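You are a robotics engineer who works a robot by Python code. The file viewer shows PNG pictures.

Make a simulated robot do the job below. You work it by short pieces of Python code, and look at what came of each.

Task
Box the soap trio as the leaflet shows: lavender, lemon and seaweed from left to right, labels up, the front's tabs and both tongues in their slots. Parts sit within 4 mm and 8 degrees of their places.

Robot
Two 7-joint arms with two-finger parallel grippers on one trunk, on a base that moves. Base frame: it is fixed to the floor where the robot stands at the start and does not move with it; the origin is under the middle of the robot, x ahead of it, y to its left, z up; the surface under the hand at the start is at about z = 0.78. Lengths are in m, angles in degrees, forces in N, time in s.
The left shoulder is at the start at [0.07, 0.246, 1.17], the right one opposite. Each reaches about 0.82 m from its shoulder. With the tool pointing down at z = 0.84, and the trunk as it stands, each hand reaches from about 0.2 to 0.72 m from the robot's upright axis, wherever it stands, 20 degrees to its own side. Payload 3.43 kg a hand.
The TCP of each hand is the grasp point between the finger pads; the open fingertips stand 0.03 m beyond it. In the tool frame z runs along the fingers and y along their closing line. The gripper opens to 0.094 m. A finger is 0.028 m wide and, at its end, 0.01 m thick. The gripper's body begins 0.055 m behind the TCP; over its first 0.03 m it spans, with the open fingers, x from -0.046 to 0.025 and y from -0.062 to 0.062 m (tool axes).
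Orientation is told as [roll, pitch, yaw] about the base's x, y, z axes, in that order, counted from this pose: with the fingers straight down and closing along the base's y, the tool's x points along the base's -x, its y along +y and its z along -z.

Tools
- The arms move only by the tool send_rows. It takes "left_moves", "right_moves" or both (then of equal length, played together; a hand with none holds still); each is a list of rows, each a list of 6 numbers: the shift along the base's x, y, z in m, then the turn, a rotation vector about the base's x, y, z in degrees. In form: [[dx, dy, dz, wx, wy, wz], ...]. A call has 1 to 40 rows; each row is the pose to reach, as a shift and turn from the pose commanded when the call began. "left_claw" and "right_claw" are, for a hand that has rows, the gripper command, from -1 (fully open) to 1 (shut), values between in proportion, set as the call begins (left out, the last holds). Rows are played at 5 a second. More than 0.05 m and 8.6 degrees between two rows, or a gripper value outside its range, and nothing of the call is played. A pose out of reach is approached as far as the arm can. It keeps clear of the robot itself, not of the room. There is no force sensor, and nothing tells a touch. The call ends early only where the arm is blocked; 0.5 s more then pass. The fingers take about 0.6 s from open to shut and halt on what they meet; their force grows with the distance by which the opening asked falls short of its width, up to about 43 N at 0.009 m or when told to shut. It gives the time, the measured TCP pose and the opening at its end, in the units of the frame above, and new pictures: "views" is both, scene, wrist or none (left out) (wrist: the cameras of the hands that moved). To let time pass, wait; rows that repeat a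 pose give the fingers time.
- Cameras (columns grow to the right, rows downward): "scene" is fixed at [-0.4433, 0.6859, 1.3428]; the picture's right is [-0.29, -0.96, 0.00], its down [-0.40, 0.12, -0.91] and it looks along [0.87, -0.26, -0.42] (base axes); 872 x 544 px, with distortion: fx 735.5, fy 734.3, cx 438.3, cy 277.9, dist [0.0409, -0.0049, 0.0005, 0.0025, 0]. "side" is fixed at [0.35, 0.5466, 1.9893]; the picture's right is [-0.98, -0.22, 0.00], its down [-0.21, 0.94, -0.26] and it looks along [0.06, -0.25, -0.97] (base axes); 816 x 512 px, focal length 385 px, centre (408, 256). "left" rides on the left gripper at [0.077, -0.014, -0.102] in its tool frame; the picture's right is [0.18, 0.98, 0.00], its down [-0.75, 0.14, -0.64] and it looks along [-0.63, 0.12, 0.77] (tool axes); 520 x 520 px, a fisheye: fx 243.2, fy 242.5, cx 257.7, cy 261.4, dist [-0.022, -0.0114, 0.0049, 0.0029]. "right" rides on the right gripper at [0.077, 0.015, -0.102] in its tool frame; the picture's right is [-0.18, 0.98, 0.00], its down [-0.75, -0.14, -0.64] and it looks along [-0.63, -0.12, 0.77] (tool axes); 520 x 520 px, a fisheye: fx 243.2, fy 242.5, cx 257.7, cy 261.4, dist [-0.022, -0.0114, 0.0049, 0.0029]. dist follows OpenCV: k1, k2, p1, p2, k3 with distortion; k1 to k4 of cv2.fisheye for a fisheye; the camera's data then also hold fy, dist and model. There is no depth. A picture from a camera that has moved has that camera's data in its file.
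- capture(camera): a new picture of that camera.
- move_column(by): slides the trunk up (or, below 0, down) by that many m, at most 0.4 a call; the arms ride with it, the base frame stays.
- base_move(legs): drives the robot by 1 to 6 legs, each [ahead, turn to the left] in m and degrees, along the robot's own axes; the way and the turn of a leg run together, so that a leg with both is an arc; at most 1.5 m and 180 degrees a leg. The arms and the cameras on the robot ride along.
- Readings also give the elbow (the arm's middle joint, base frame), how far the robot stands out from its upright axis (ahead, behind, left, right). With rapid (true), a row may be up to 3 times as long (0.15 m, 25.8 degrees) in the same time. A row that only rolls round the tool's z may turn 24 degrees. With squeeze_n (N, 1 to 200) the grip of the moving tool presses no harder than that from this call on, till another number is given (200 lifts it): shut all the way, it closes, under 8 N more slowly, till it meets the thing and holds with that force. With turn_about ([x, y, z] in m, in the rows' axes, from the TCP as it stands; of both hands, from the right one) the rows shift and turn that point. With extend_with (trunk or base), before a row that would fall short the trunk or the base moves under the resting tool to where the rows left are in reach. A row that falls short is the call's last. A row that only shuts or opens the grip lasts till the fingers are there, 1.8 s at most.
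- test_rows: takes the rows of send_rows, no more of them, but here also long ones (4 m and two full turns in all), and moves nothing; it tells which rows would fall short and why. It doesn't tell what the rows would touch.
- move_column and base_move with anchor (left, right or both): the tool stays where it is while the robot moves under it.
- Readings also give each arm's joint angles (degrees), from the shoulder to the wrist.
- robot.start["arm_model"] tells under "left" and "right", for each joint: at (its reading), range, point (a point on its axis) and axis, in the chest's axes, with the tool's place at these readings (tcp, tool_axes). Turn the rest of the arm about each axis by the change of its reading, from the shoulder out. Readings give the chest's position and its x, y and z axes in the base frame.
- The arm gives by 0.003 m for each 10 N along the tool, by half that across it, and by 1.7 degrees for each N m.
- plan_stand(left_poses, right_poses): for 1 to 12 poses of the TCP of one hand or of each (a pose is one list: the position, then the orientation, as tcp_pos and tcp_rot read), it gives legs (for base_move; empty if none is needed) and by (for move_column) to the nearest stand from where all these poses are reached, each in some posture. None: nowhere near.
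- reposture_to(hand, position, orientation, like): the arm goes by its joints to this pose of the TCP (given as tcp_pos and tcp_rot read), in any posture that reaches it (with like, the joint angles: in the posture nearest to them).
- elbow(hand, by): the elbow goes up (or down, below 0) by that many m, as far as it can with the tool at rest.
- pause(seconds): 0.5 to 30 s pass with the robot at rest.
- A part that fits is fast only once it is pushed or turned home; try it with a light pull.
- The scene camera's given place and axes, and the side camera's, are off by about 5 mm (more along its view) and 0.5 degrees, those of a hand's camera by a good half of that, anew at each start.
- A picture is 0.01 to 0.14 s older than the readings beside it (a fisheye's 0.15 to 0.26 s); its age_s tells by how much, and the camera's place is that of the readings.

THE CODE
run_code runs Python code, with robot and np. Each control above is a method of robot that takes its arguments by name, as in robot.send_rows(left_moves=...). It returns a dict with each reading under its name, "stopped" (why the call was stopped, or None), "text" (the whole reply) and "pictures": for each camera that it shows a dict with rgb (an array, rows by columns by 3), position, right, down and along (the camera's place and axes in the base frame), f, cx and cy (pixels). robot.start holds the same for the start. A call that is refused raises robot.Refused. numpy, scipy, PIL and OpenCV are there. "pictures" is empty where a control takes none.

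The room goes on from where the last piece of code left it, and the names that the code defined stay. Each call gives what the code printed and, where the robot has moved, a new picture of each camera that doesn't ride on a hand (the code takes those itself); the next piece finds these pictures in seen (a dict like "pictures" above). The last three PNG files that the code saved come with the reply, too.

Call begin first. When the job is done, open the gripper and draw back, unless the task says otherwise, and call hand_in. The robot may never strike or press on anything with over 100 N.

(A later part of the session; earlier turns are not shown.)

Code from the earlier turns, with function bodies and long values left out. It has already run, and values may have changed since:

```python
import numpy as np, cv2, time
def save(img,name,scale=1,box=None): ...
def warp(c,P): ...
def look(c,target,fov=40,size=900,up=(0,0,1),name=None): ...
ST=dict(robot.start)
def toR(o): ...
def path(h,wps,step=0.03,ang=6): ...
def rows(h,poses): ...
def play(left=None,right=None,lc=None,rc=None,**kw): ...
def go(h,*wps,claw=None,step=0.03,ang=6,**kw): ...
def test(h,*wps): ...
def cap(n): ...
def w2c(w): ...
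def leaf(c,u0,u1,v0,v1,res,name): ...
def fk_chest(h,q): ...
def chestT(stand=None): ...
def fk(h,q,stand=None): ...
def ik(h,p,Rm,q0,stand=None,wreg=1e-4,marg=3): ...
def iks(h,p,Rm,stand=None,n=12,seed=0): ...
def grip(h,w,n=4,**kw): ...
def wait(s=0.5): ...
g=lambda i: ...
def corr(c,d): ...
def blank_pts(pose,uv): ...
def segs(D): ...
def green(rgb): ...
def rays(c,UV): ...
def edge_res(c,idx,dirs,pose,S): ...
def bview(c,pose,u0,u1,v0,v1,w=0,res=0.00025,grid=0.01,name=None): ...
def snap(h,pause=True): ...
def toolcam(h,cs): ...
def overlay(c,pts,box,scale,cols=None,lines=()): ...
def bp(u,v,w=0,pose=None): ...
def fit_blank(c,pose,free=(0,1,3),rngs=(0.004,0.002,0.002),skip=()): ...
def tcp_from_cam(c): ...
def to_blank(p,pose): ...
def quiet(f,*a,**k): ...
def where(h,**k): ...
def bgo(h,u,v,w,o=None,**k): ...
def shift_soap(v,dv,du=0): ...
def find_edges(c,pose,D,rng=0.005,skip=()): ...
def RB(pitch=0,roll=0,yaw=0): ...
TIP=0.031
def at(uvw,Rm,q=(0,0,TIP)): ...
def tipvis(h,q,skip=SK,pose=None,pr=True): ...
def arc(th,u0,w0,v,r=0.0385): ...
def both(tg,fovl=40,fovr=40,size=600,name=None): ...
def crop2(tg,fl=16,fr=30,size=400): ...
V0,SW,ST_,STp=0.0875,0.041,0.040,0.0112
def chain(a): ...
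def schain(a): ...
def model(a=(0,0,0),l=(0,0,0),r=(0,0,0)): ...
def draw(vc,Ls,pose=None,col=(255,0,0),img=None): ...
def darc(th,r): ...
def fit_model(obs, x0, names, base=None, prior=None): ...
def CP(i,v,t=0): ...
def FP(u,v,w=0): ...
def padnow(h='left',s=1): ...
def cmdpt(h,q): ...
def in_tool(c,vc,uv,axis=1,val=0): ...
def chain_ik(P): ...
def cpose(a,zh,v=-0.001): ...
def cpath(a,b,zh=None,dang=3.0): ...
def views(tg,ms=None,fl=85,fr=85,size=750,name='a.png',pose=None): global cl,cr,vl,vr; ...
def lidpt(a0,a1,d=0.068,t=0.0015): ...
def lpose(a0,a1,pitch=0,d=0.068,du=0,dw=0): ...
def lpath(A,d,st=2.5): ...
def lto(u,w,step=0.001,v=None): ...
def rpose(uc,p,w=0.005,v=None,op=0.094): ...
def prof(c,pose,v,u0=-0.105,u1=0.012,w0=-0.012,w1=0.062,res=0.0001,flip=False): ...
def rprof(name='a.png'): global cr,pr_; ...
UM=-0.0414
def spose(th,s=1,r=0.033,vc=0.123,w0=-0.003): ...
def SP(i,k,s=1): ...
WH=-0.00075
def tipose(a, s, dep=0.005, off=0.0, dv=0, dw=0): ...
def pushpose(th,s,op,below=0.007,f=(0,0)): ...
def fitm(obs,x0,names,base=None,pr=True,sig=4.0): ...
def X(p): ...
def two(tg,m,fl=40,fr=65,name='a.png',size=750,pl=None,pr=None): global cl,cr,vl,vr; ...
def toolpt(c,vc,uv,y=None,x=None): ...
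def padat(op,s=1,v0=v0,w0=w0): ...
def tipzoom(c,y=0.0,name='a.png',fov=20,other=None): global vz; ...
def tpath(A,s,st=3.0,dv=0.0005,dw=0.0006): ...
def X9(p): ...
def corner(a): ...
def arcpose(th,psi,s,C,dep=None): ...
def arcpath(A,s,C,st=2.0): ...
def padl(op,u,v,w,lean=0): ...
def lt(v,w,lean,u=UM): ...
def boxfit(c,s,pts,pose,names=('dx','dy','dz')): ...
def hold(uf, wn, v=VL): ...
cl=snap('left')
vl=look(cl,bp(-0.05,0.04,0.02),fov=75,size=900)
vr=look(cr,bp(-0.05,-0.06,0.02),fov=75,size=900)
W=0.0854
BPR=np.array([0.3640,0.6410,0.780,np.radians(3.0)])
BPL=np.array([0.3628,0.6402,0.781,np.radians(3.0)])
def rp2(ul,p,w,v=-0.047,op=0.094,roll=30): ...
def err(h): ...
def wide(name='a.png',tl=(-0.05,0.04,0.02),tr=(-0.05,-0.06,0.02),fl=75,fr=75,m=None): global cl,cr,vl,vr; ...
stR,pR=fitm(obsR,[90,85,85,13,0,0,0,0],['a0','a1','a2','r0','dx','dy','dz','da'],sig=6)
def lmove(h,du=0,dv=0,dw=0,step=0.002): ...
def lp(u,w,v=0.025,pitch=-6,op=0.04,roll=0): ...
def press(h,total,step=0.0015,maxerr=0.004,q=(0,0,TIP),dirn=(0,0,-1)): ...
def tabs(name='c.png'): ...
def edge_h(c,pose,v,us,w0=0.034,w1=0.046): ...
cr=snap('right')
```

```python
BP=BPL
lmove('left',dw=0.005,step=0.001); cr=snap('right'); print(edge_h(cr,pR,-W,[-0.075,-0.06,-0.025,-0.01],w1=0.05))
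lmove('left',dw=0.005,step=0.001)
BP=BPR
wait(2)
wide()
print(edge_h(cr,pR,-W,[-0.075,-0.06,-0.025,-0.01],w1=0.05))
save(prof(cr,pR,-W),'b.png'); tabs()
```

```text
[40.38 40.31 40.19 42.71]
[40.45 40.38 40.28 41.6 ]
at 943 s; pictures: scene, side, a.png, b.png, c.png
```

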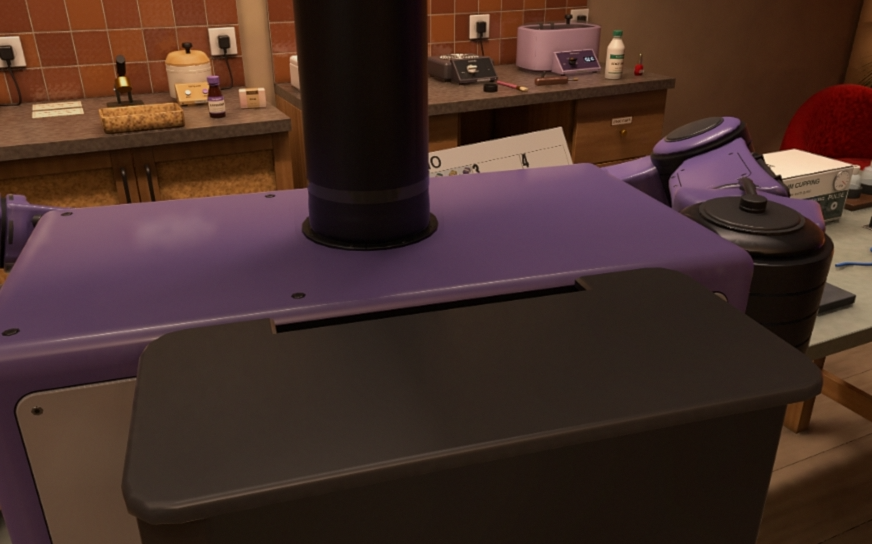

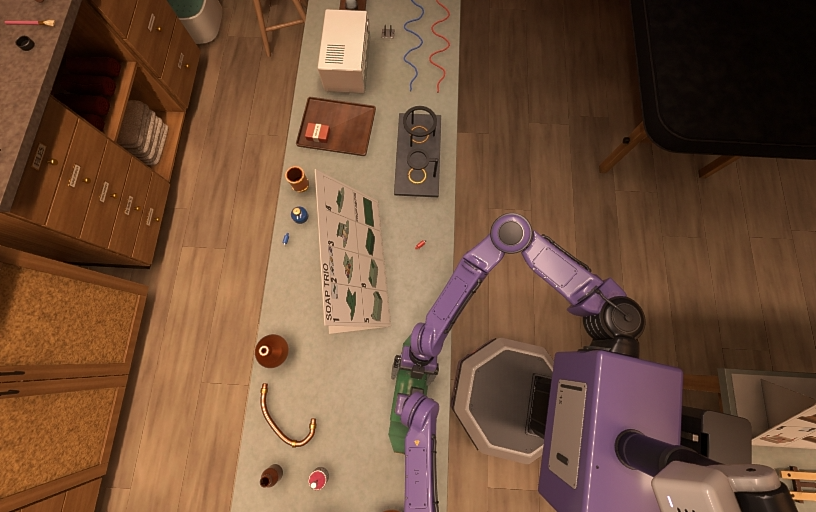

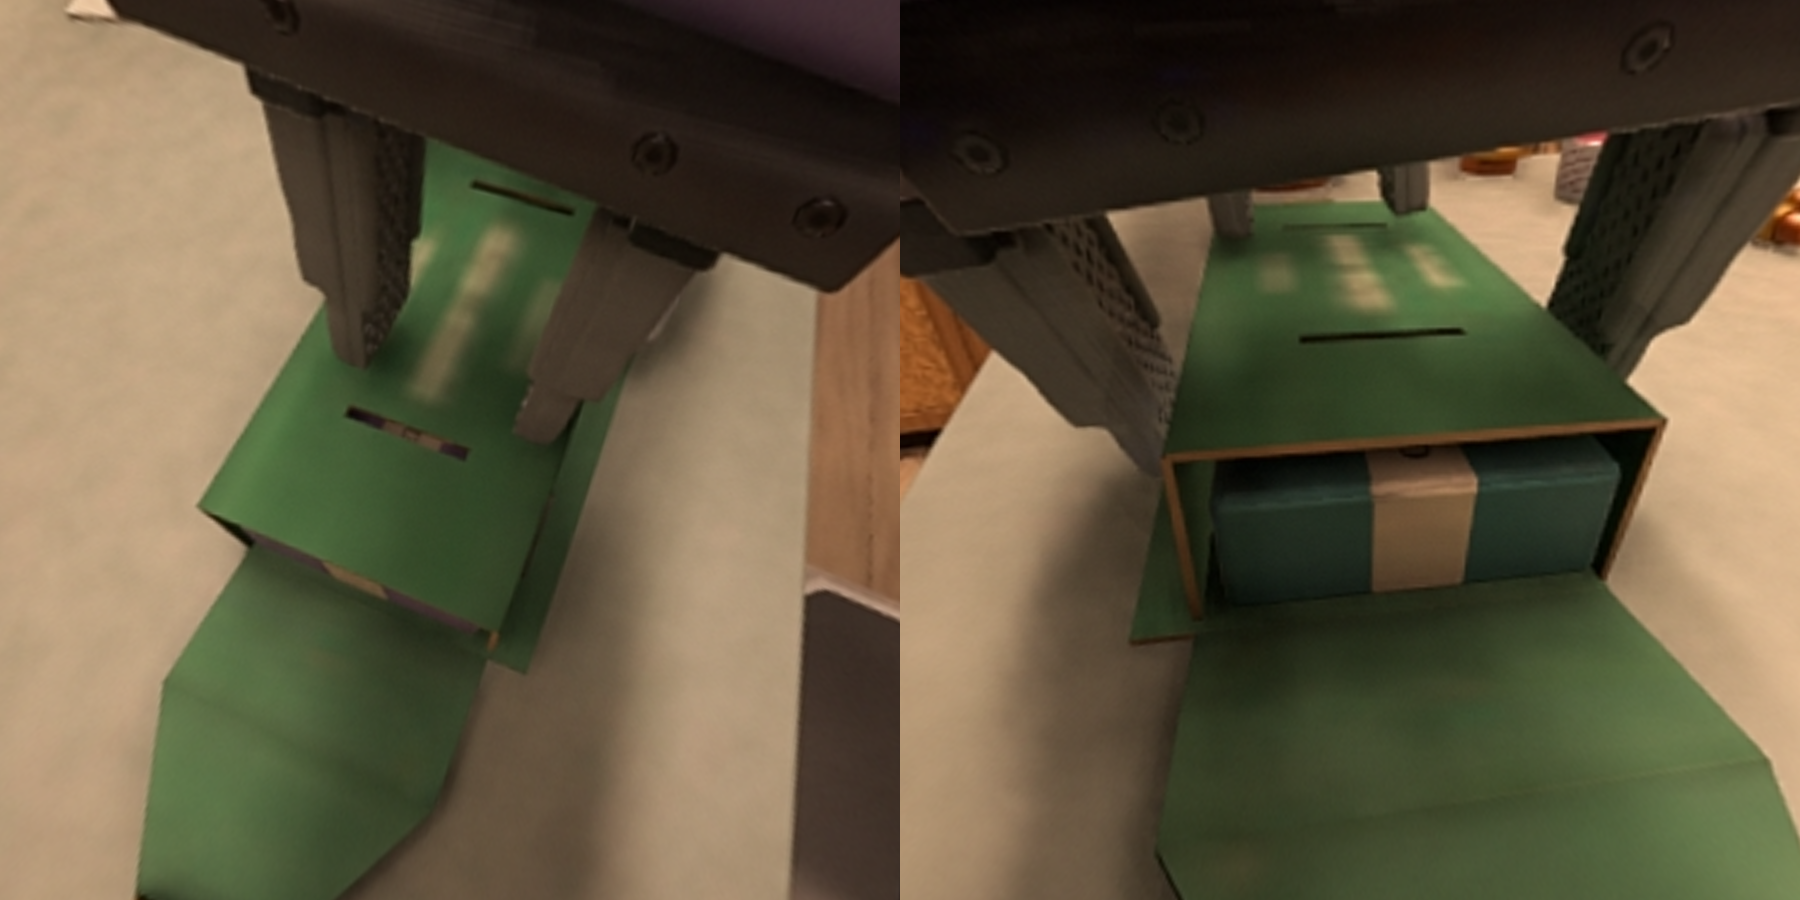

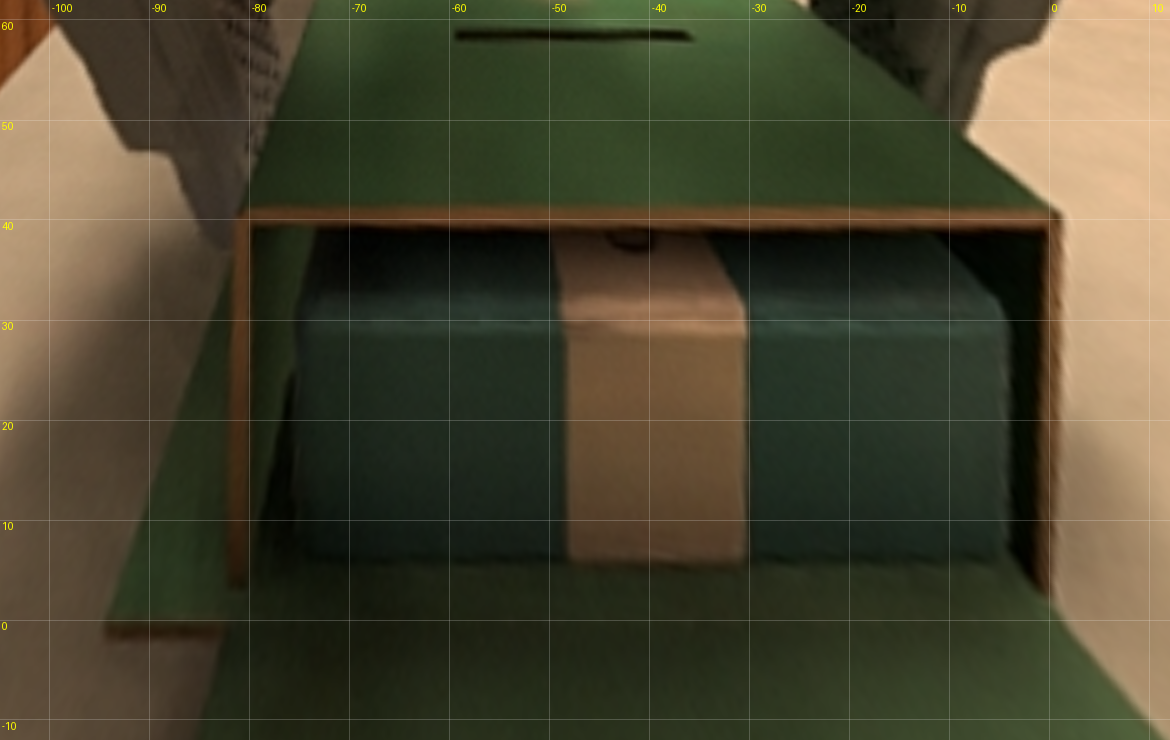

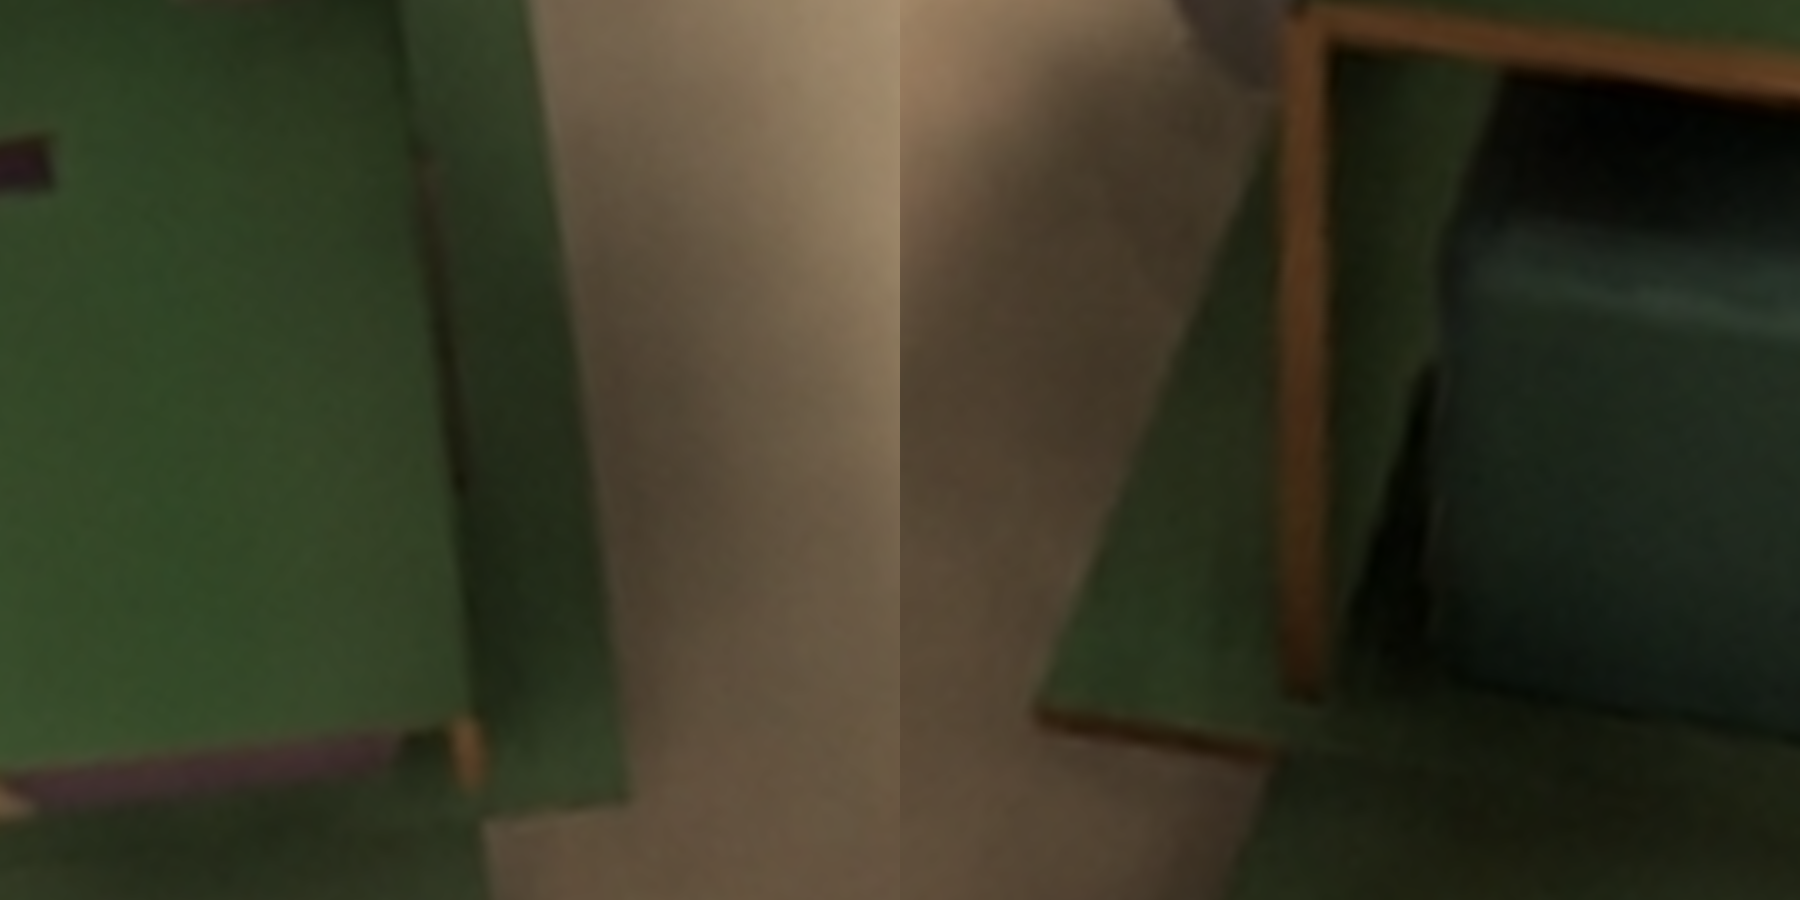

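```python
BP=BPL
go('left',lp(-0.066,0.0372),step=0.002)
print(err('left'))
BP=BPR
lmove('right',du=-0.001,dw=0.045,step=0.005)
go('right',at((UM,-0.115,0.065),RB(0,8,90)),step=0.01,ang=4)
print(err('right'),err('left'))
wide(tr=(-0.04,-0.10,0.02),m=model((90,90,90),(8,-7,86),(14,11,86)),fr=70)
```

```text
[-1.5  1.   3.2]
[ 1.2  0.5 -1.5] [-1.6  1.   3.1]
at 949 s; pictures: scene, side, a.png
```

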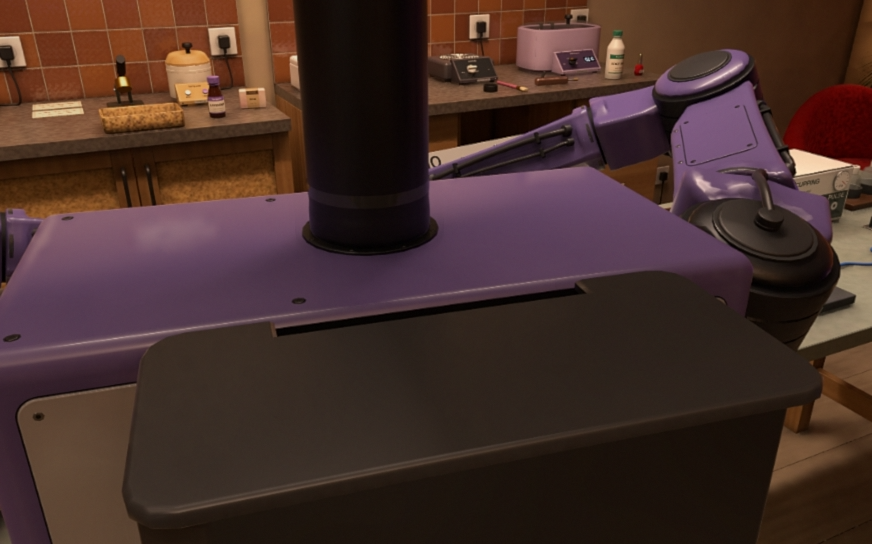

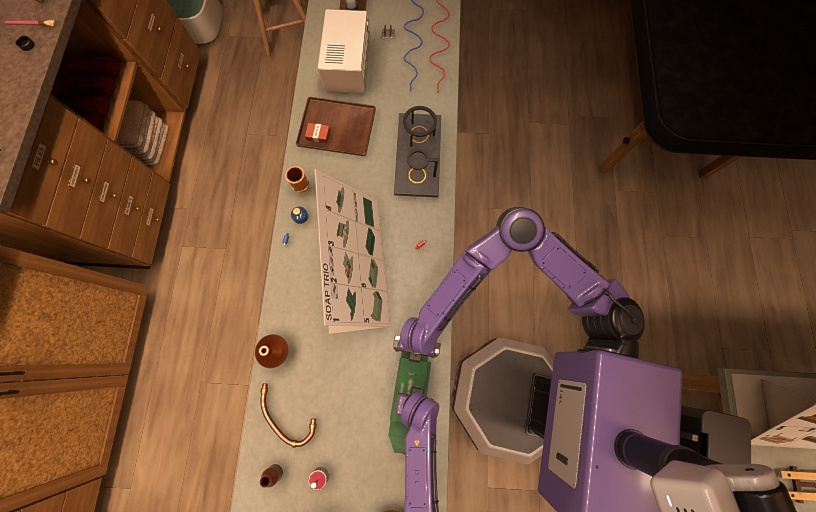

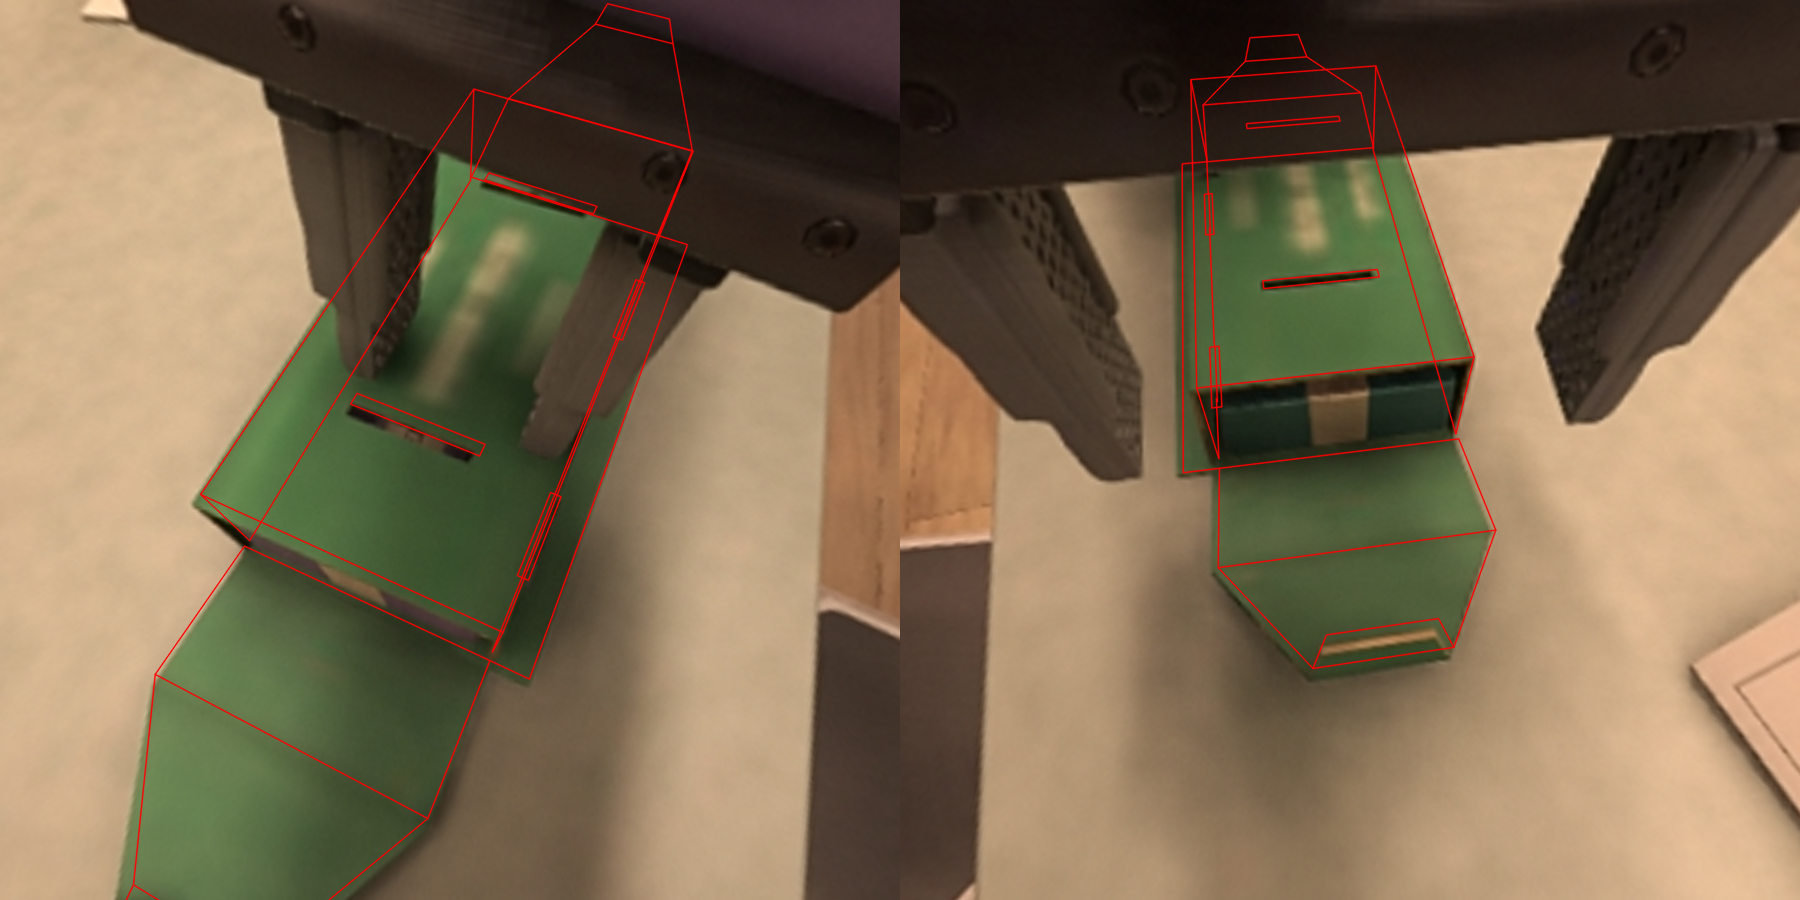

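```python
obsR=[(vr,(278,477),FP(-0.0936,-V0,0)),(vr,(572,358),CP(1,-W)),(vr,(294,391),CP(2,-W)),(vr,(313,573),SP(1,-1,-1)),(vr,(593,534),SP(1,1,-1)),(vr,(410,681),SP(2,-1,-1)),(vr,(551,658),SP(2,1,-1)),(vr,(362,286),FP(-0.060,-0.046,0.0393)),(vr,(474,274),FP(-0.023,-0.046,0.0393))]
obsL=[(vl,(194,503),CP(1,W)),(vl,(497,637),CP(2,W)),(vl,(528,685),FP(-0.0936,V0,0)),(vl,(152,681),SP(1,1,1)),(vl,(429,821),SP(1,-1,1)),(vl,(348,408),FP(-0.023,0.046,0.0393)),(vl,(471,456),FP(-0.060,0.046,0.0393)),(vl,(482,183),FP(-0.023,-0.046,0.0393))]
BP=BPR; stR,pR=fitm(obsR,[13,10,0,0,0,0],['r0','r1','dx','dy','dz','da'],sig=6)
BP=BPL; stL,pL=fitm(obsL,[5,0,0,0,0],['l0','dx','dy','dz','da'],sig=6)
print(pR,pL)
BPR=np.array([pR[0],pR[1],0.780,pR[3]]); BPL=np.array([pL[0],pL[1],0.7805,pL[3]]); BP=BPR
go('right',at((UM,-0.122,0.03),RB(0,0,90)),step=0.008,ang=3)
go('right',spose(0,-1,0.036,0.122,0.002),step=0.005)
print(err('right'))
wide(tr=(-0.04,-0.11,0.01),fr=70)
```

```text
{'r0': 13.6, 'r1': 8.7, 'dx': -1.1, 'dy': -1.5, 'dz': 0.5, 'da': 0.1} res [ 1. -1. -0.  1. -2.  0.  1. -1.  1.  0.  0. -1. -0.  1. -3. -0.  1.  0.]
{'l0': 10.2, 'dx': 1.2, 'dy': 2.3, 'dz': -2.0, 'da': 0.6} res [ 3.  1.  1.  1. -3. -2. -1.  0. -3.  2.  0. -2.  5.  0. -3. -0.]
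[0.36293324 0.63954619 0.78047387 0.05382884] [0.36399431 0.64246894 0.77899452 0.06301955]
[ 0.9  1.3 -0.4]
at 954 s; pictures: scene, side, a.png
```

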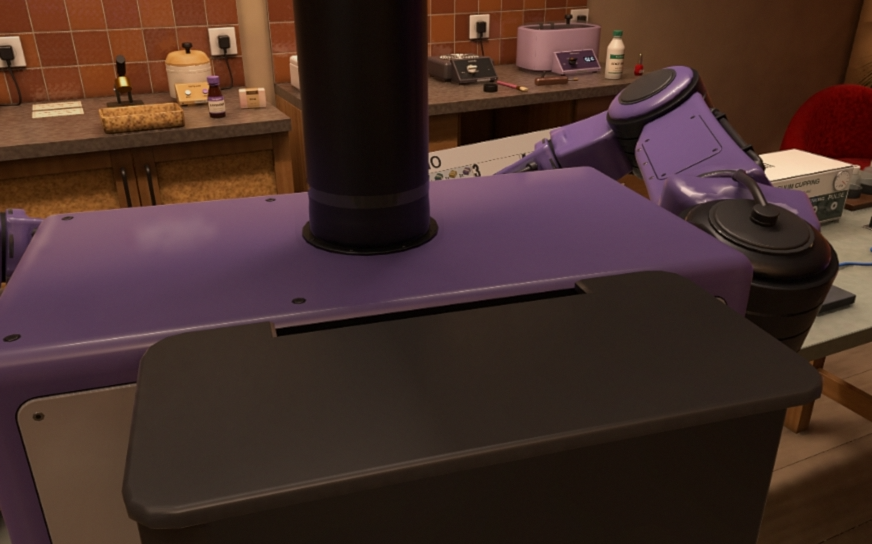

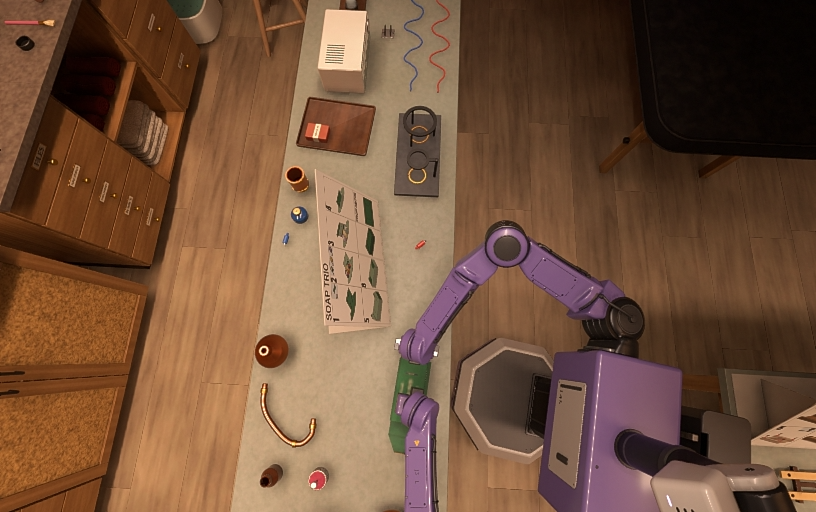

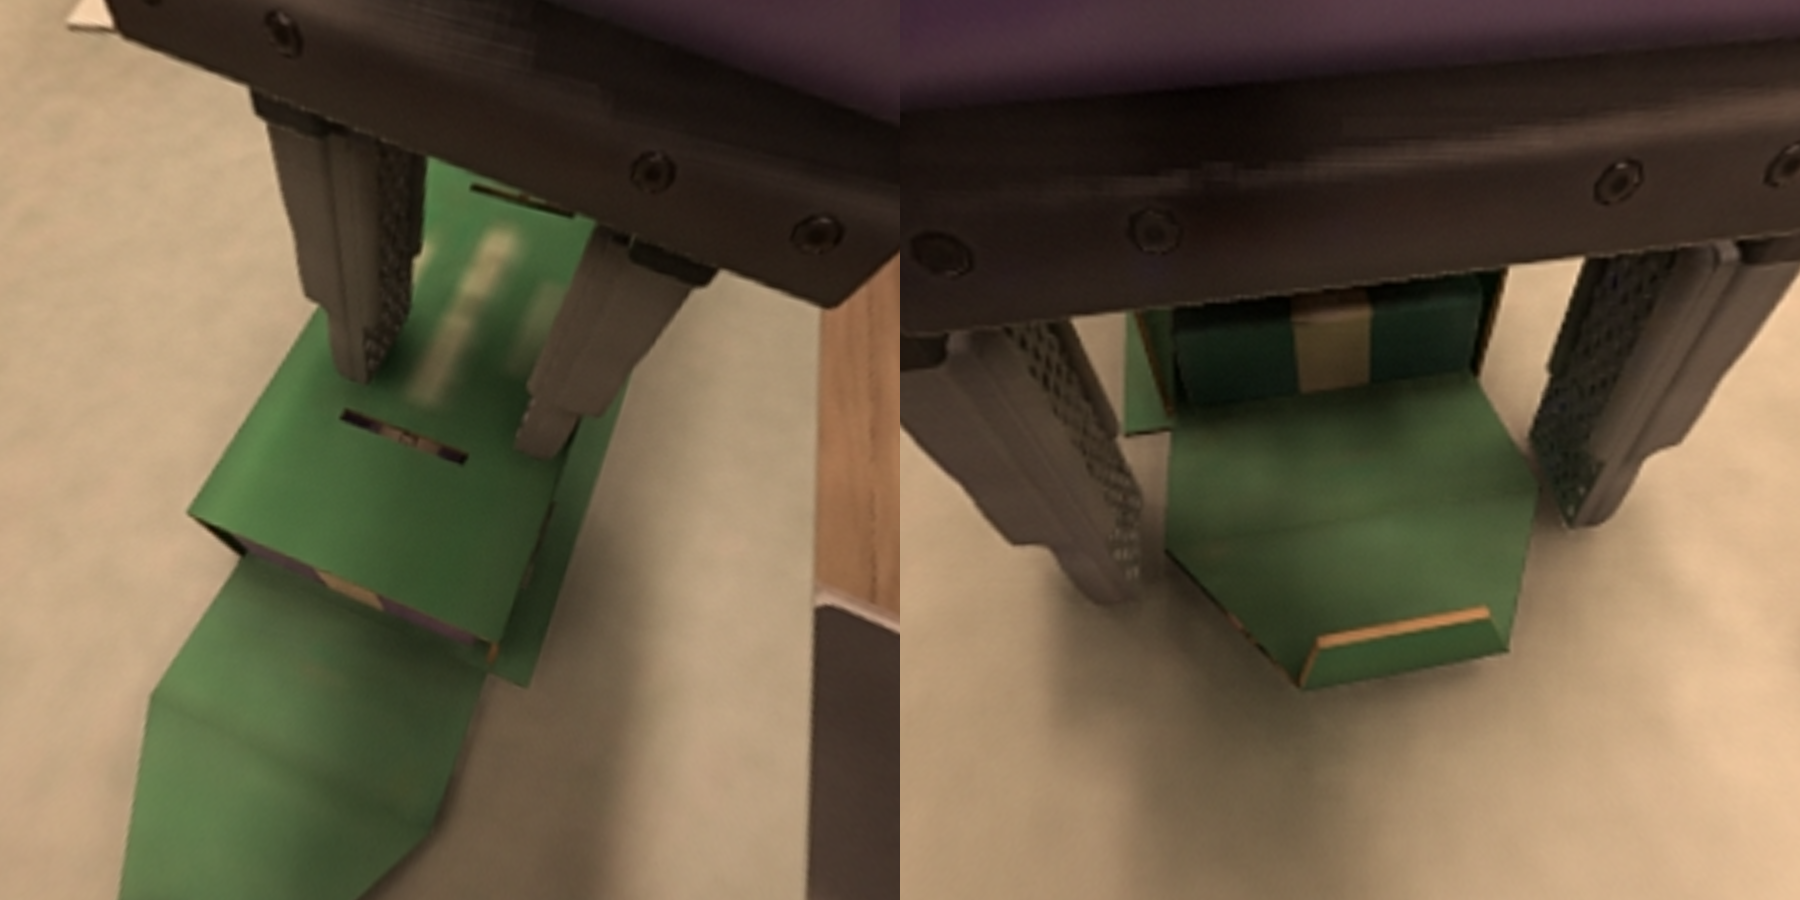

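```python
def wpose(th,s,r=0.0365,off=(0.009,-0.0063),du=0):
    t=np.radians(th); return at((UM+du,s*(V0+r*np.cos(t)+off[0]),WH+r*np.sin(t)+off[1]),RB(0,0,-90*s))
BP=BPR
go('right',wpose(13.6,-1,du=-0.001),step=0.004)
print(err('right'))
grip('right',0.070,n=8,squeeze_n=6)
print(ST['right_width'],err('right'))
play(right=[wpose(t,-1,du=-0.001) for t in np.arange(16,45.1,2.5)])
print(ST['right_width'],err('right'),err('left'))
wide(tr=(-0.04,-0.11,0.02),fr=70)
```

```text
[0.6 1.6 0.2]
0.0814 [0.8 1.5 0.7]
0.0815 [ 0.7  0.9 -1.6] [-1.7  0.8  3.1]
at 961 s; pictures: scene, side, a.png
```

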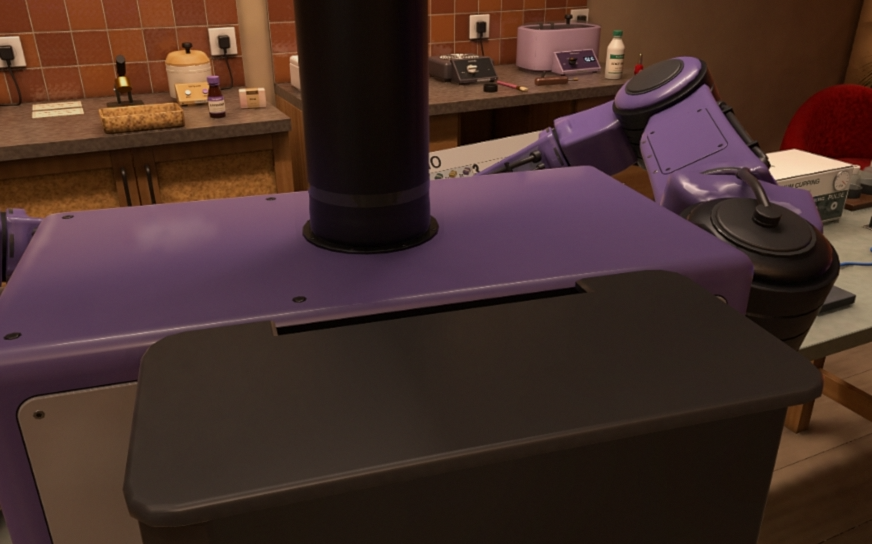

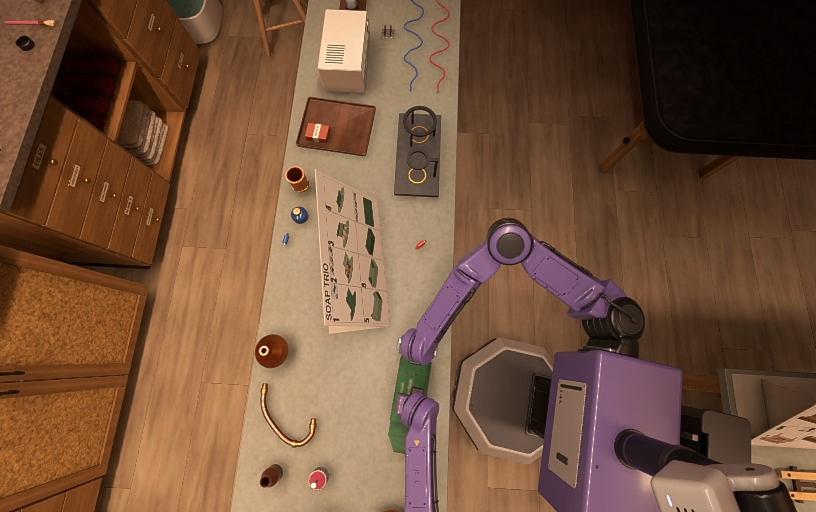

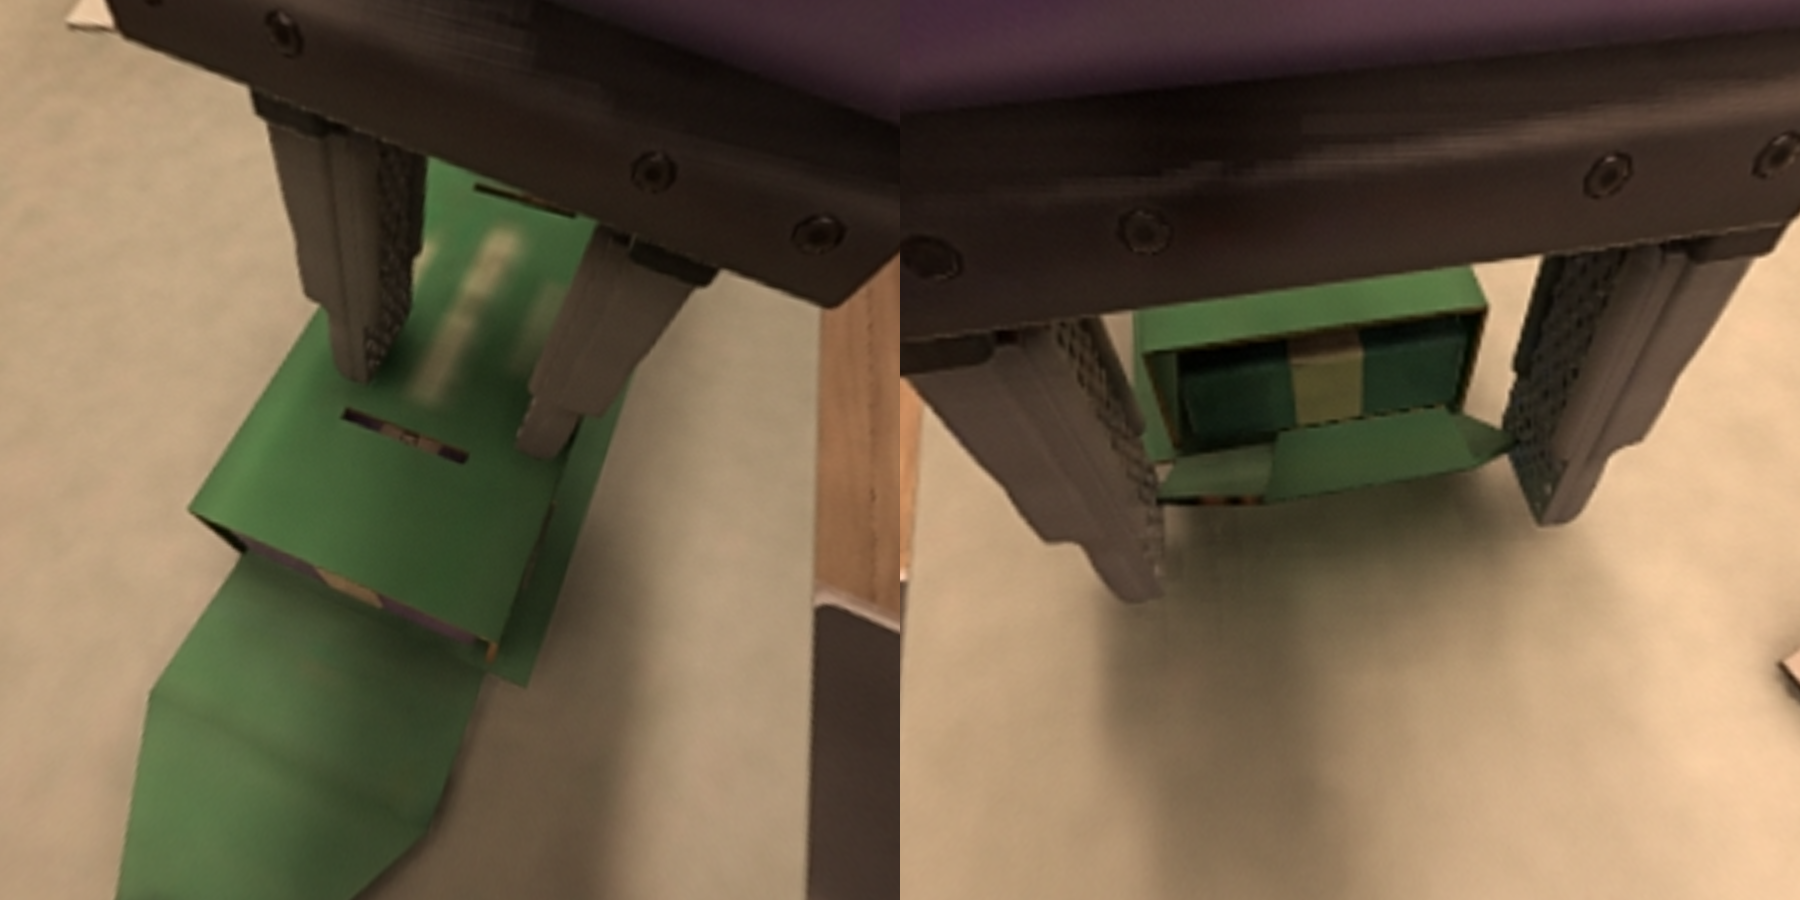

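```python
play(right=[wpose(t,-1,du=-0.001,off=(0.009,-0.0055)) for t in np.arange(48,78.1,2.5)])
print(ST['right_width'],err('right'),err('left'))
wide(tr=(-0.04,-0.10,0.03),fr=70,name='b.png')
grip('right',0.094,n=5)
wait(1)
wide(tr=(-0.04,-0.10,0.03),fr=70)
```

```text
0.0815 [ 1.   0.6 -2.5] [-1.7  1.   3.1]
at 967 s; pictures: scene, side, b.png, a.png
```

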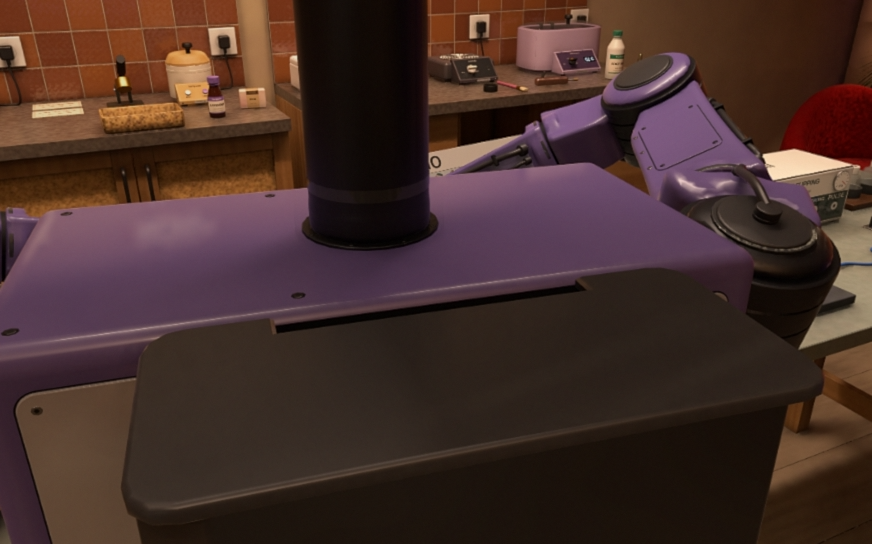

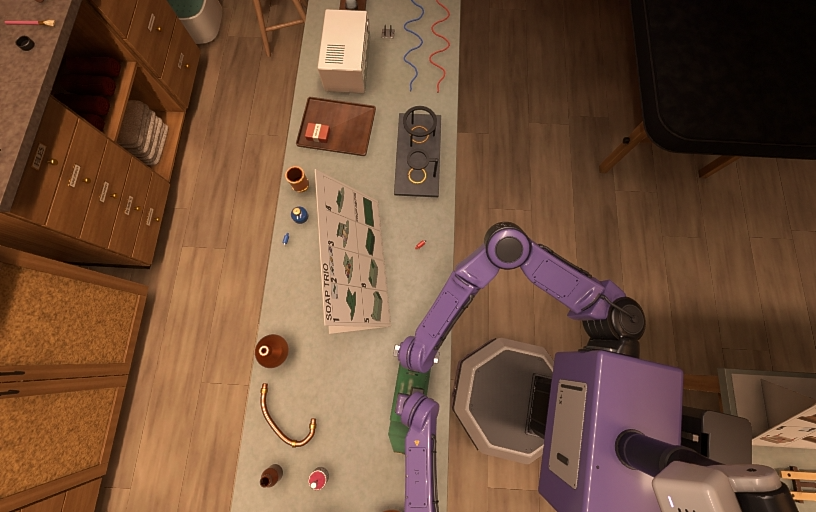

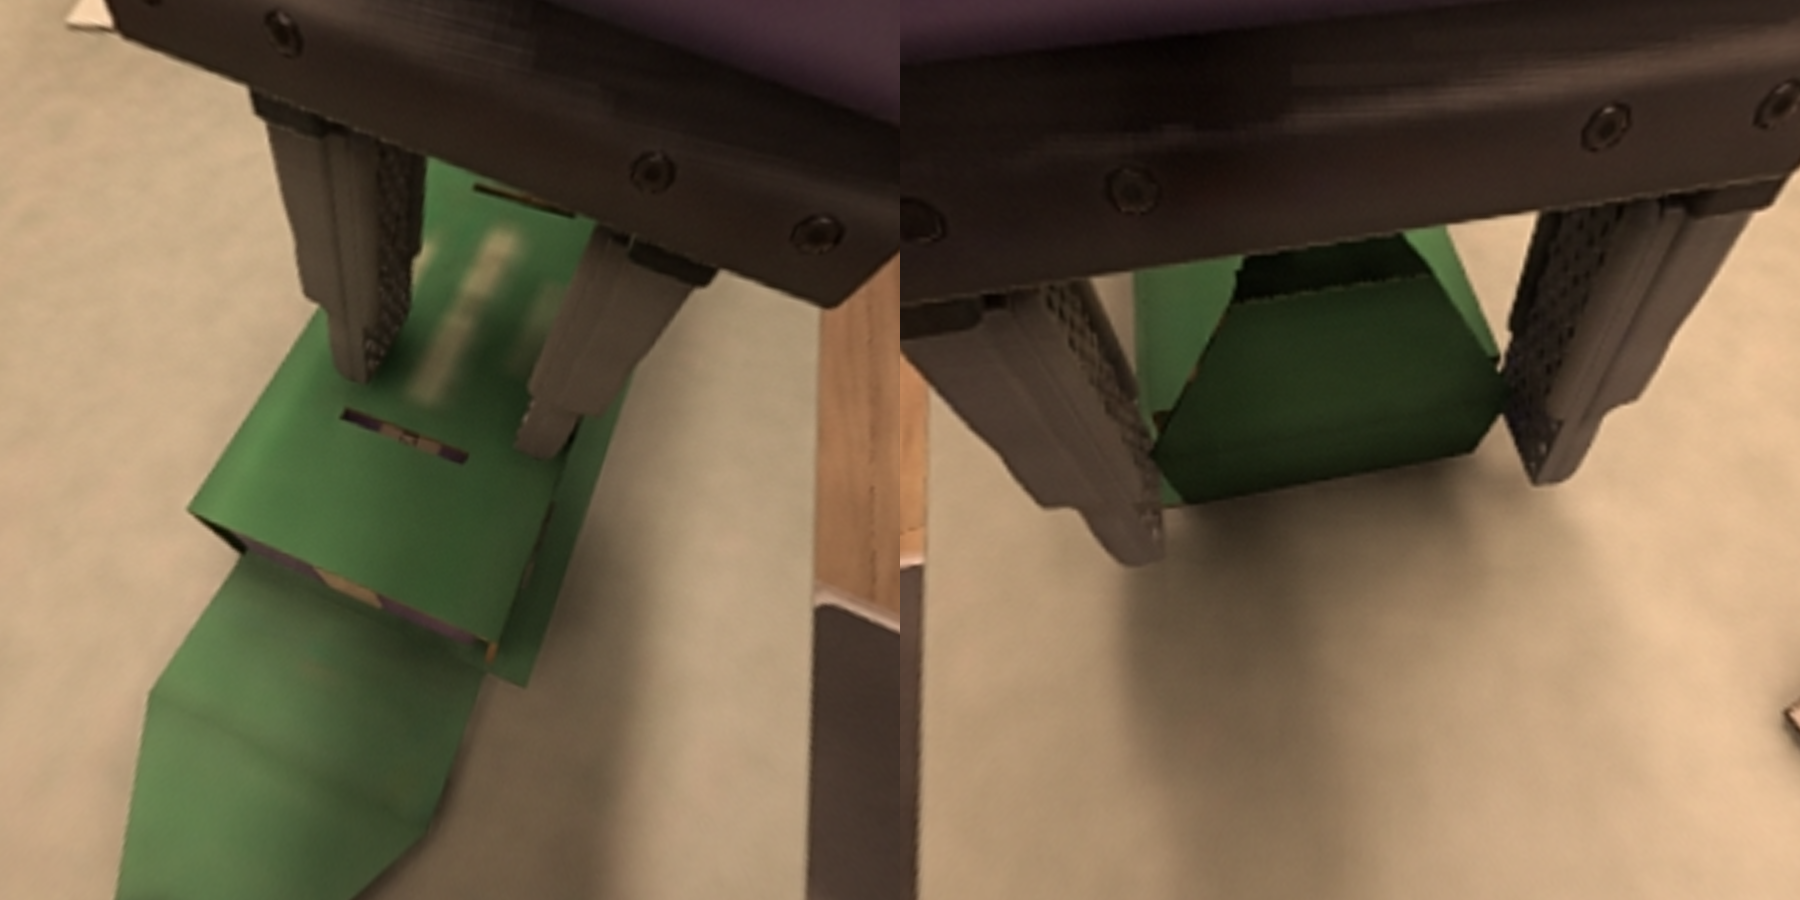

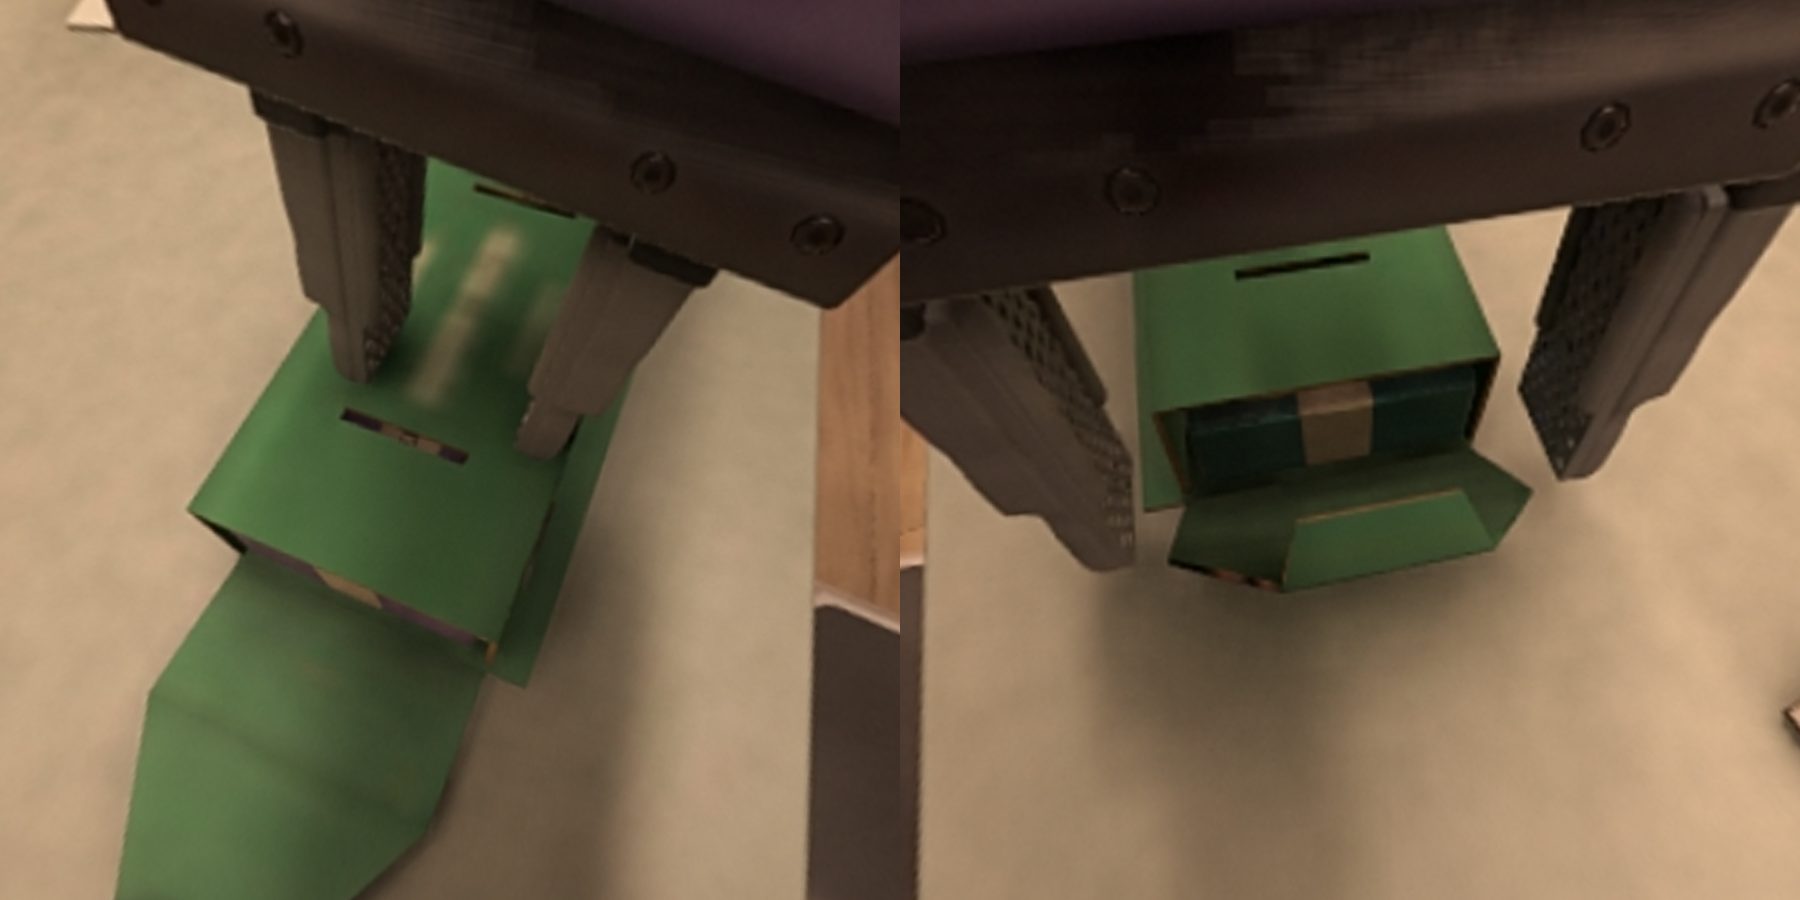

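```python
obsR=[(vr,(244,511),FP(-0.0936,-V0,0)),(vr,(599,354),CP(1,-W)),(vr,(254,413),CP(2,-W)),(vr,(269,561),SP(1,-1,-1)),(vr,(633,492),SP(1,1,-1)),(vr,(382,593),SP(2,-1,-1)),(vr,(595,550),SP(2,1,-1)),(vr,(397,521),SP(3,-1,-1)),(vr,(561,490),SP(3,1,-1)),(vr,(335,275),FP(-0.060,-0.046,0.0393)),(vr,(469,257),FP(-0.023,-0.046,0.0393))]
BP=BPR; stR,pR=fitm(obsR,[45,10,85,0,0,0,0],['r0','r1','r2','dx','dy','dz','da'],sig=6)
def rp(u,w,v=-0.025,pitch=-6,op=0.04,roll=0): return at((u,v,w),RB(pitch,roll,90),(0,op/2,TIP))
lmove('right',dw=0.06,step=0.008)
BP=BPL
lmove('left',dw=0.02,step=0.003)
go('left',at((UM,0.122,0.05),RB(0,0,-90)),claw=-1,step=0.012,ang=3)
BP=BPR
go('right',rp(-0.066,0.085,v=-0.04),rp(-0.066,0.048),claw=w2c(0.04),step=0.012,ang=3)
print(err('right'),err('left'),ST['right_width'])
wide(tl=(-0.04,0.11,0.02),tr=(-0.04,-0.05,0.02),fl=70)
```

```text
{'r0': 44.4, 'r1': 9.2, 'r2': 80.4, 'dx': 0.6, 'dy': -1.3, 'dz': -1.3, 'da': -0.7} res [ 1. -1. -3.  3. -2. -1.  0. -1.  1.  1.  1. -0. -1.  2.  1. -1.  2. -0.
 -4.  1.  2. -1.]
[ 0.4  1.9 -1.3] [-1.4  1.5  1.5] 0.0579
at 976 s; pictures: scene, side, a.png
```

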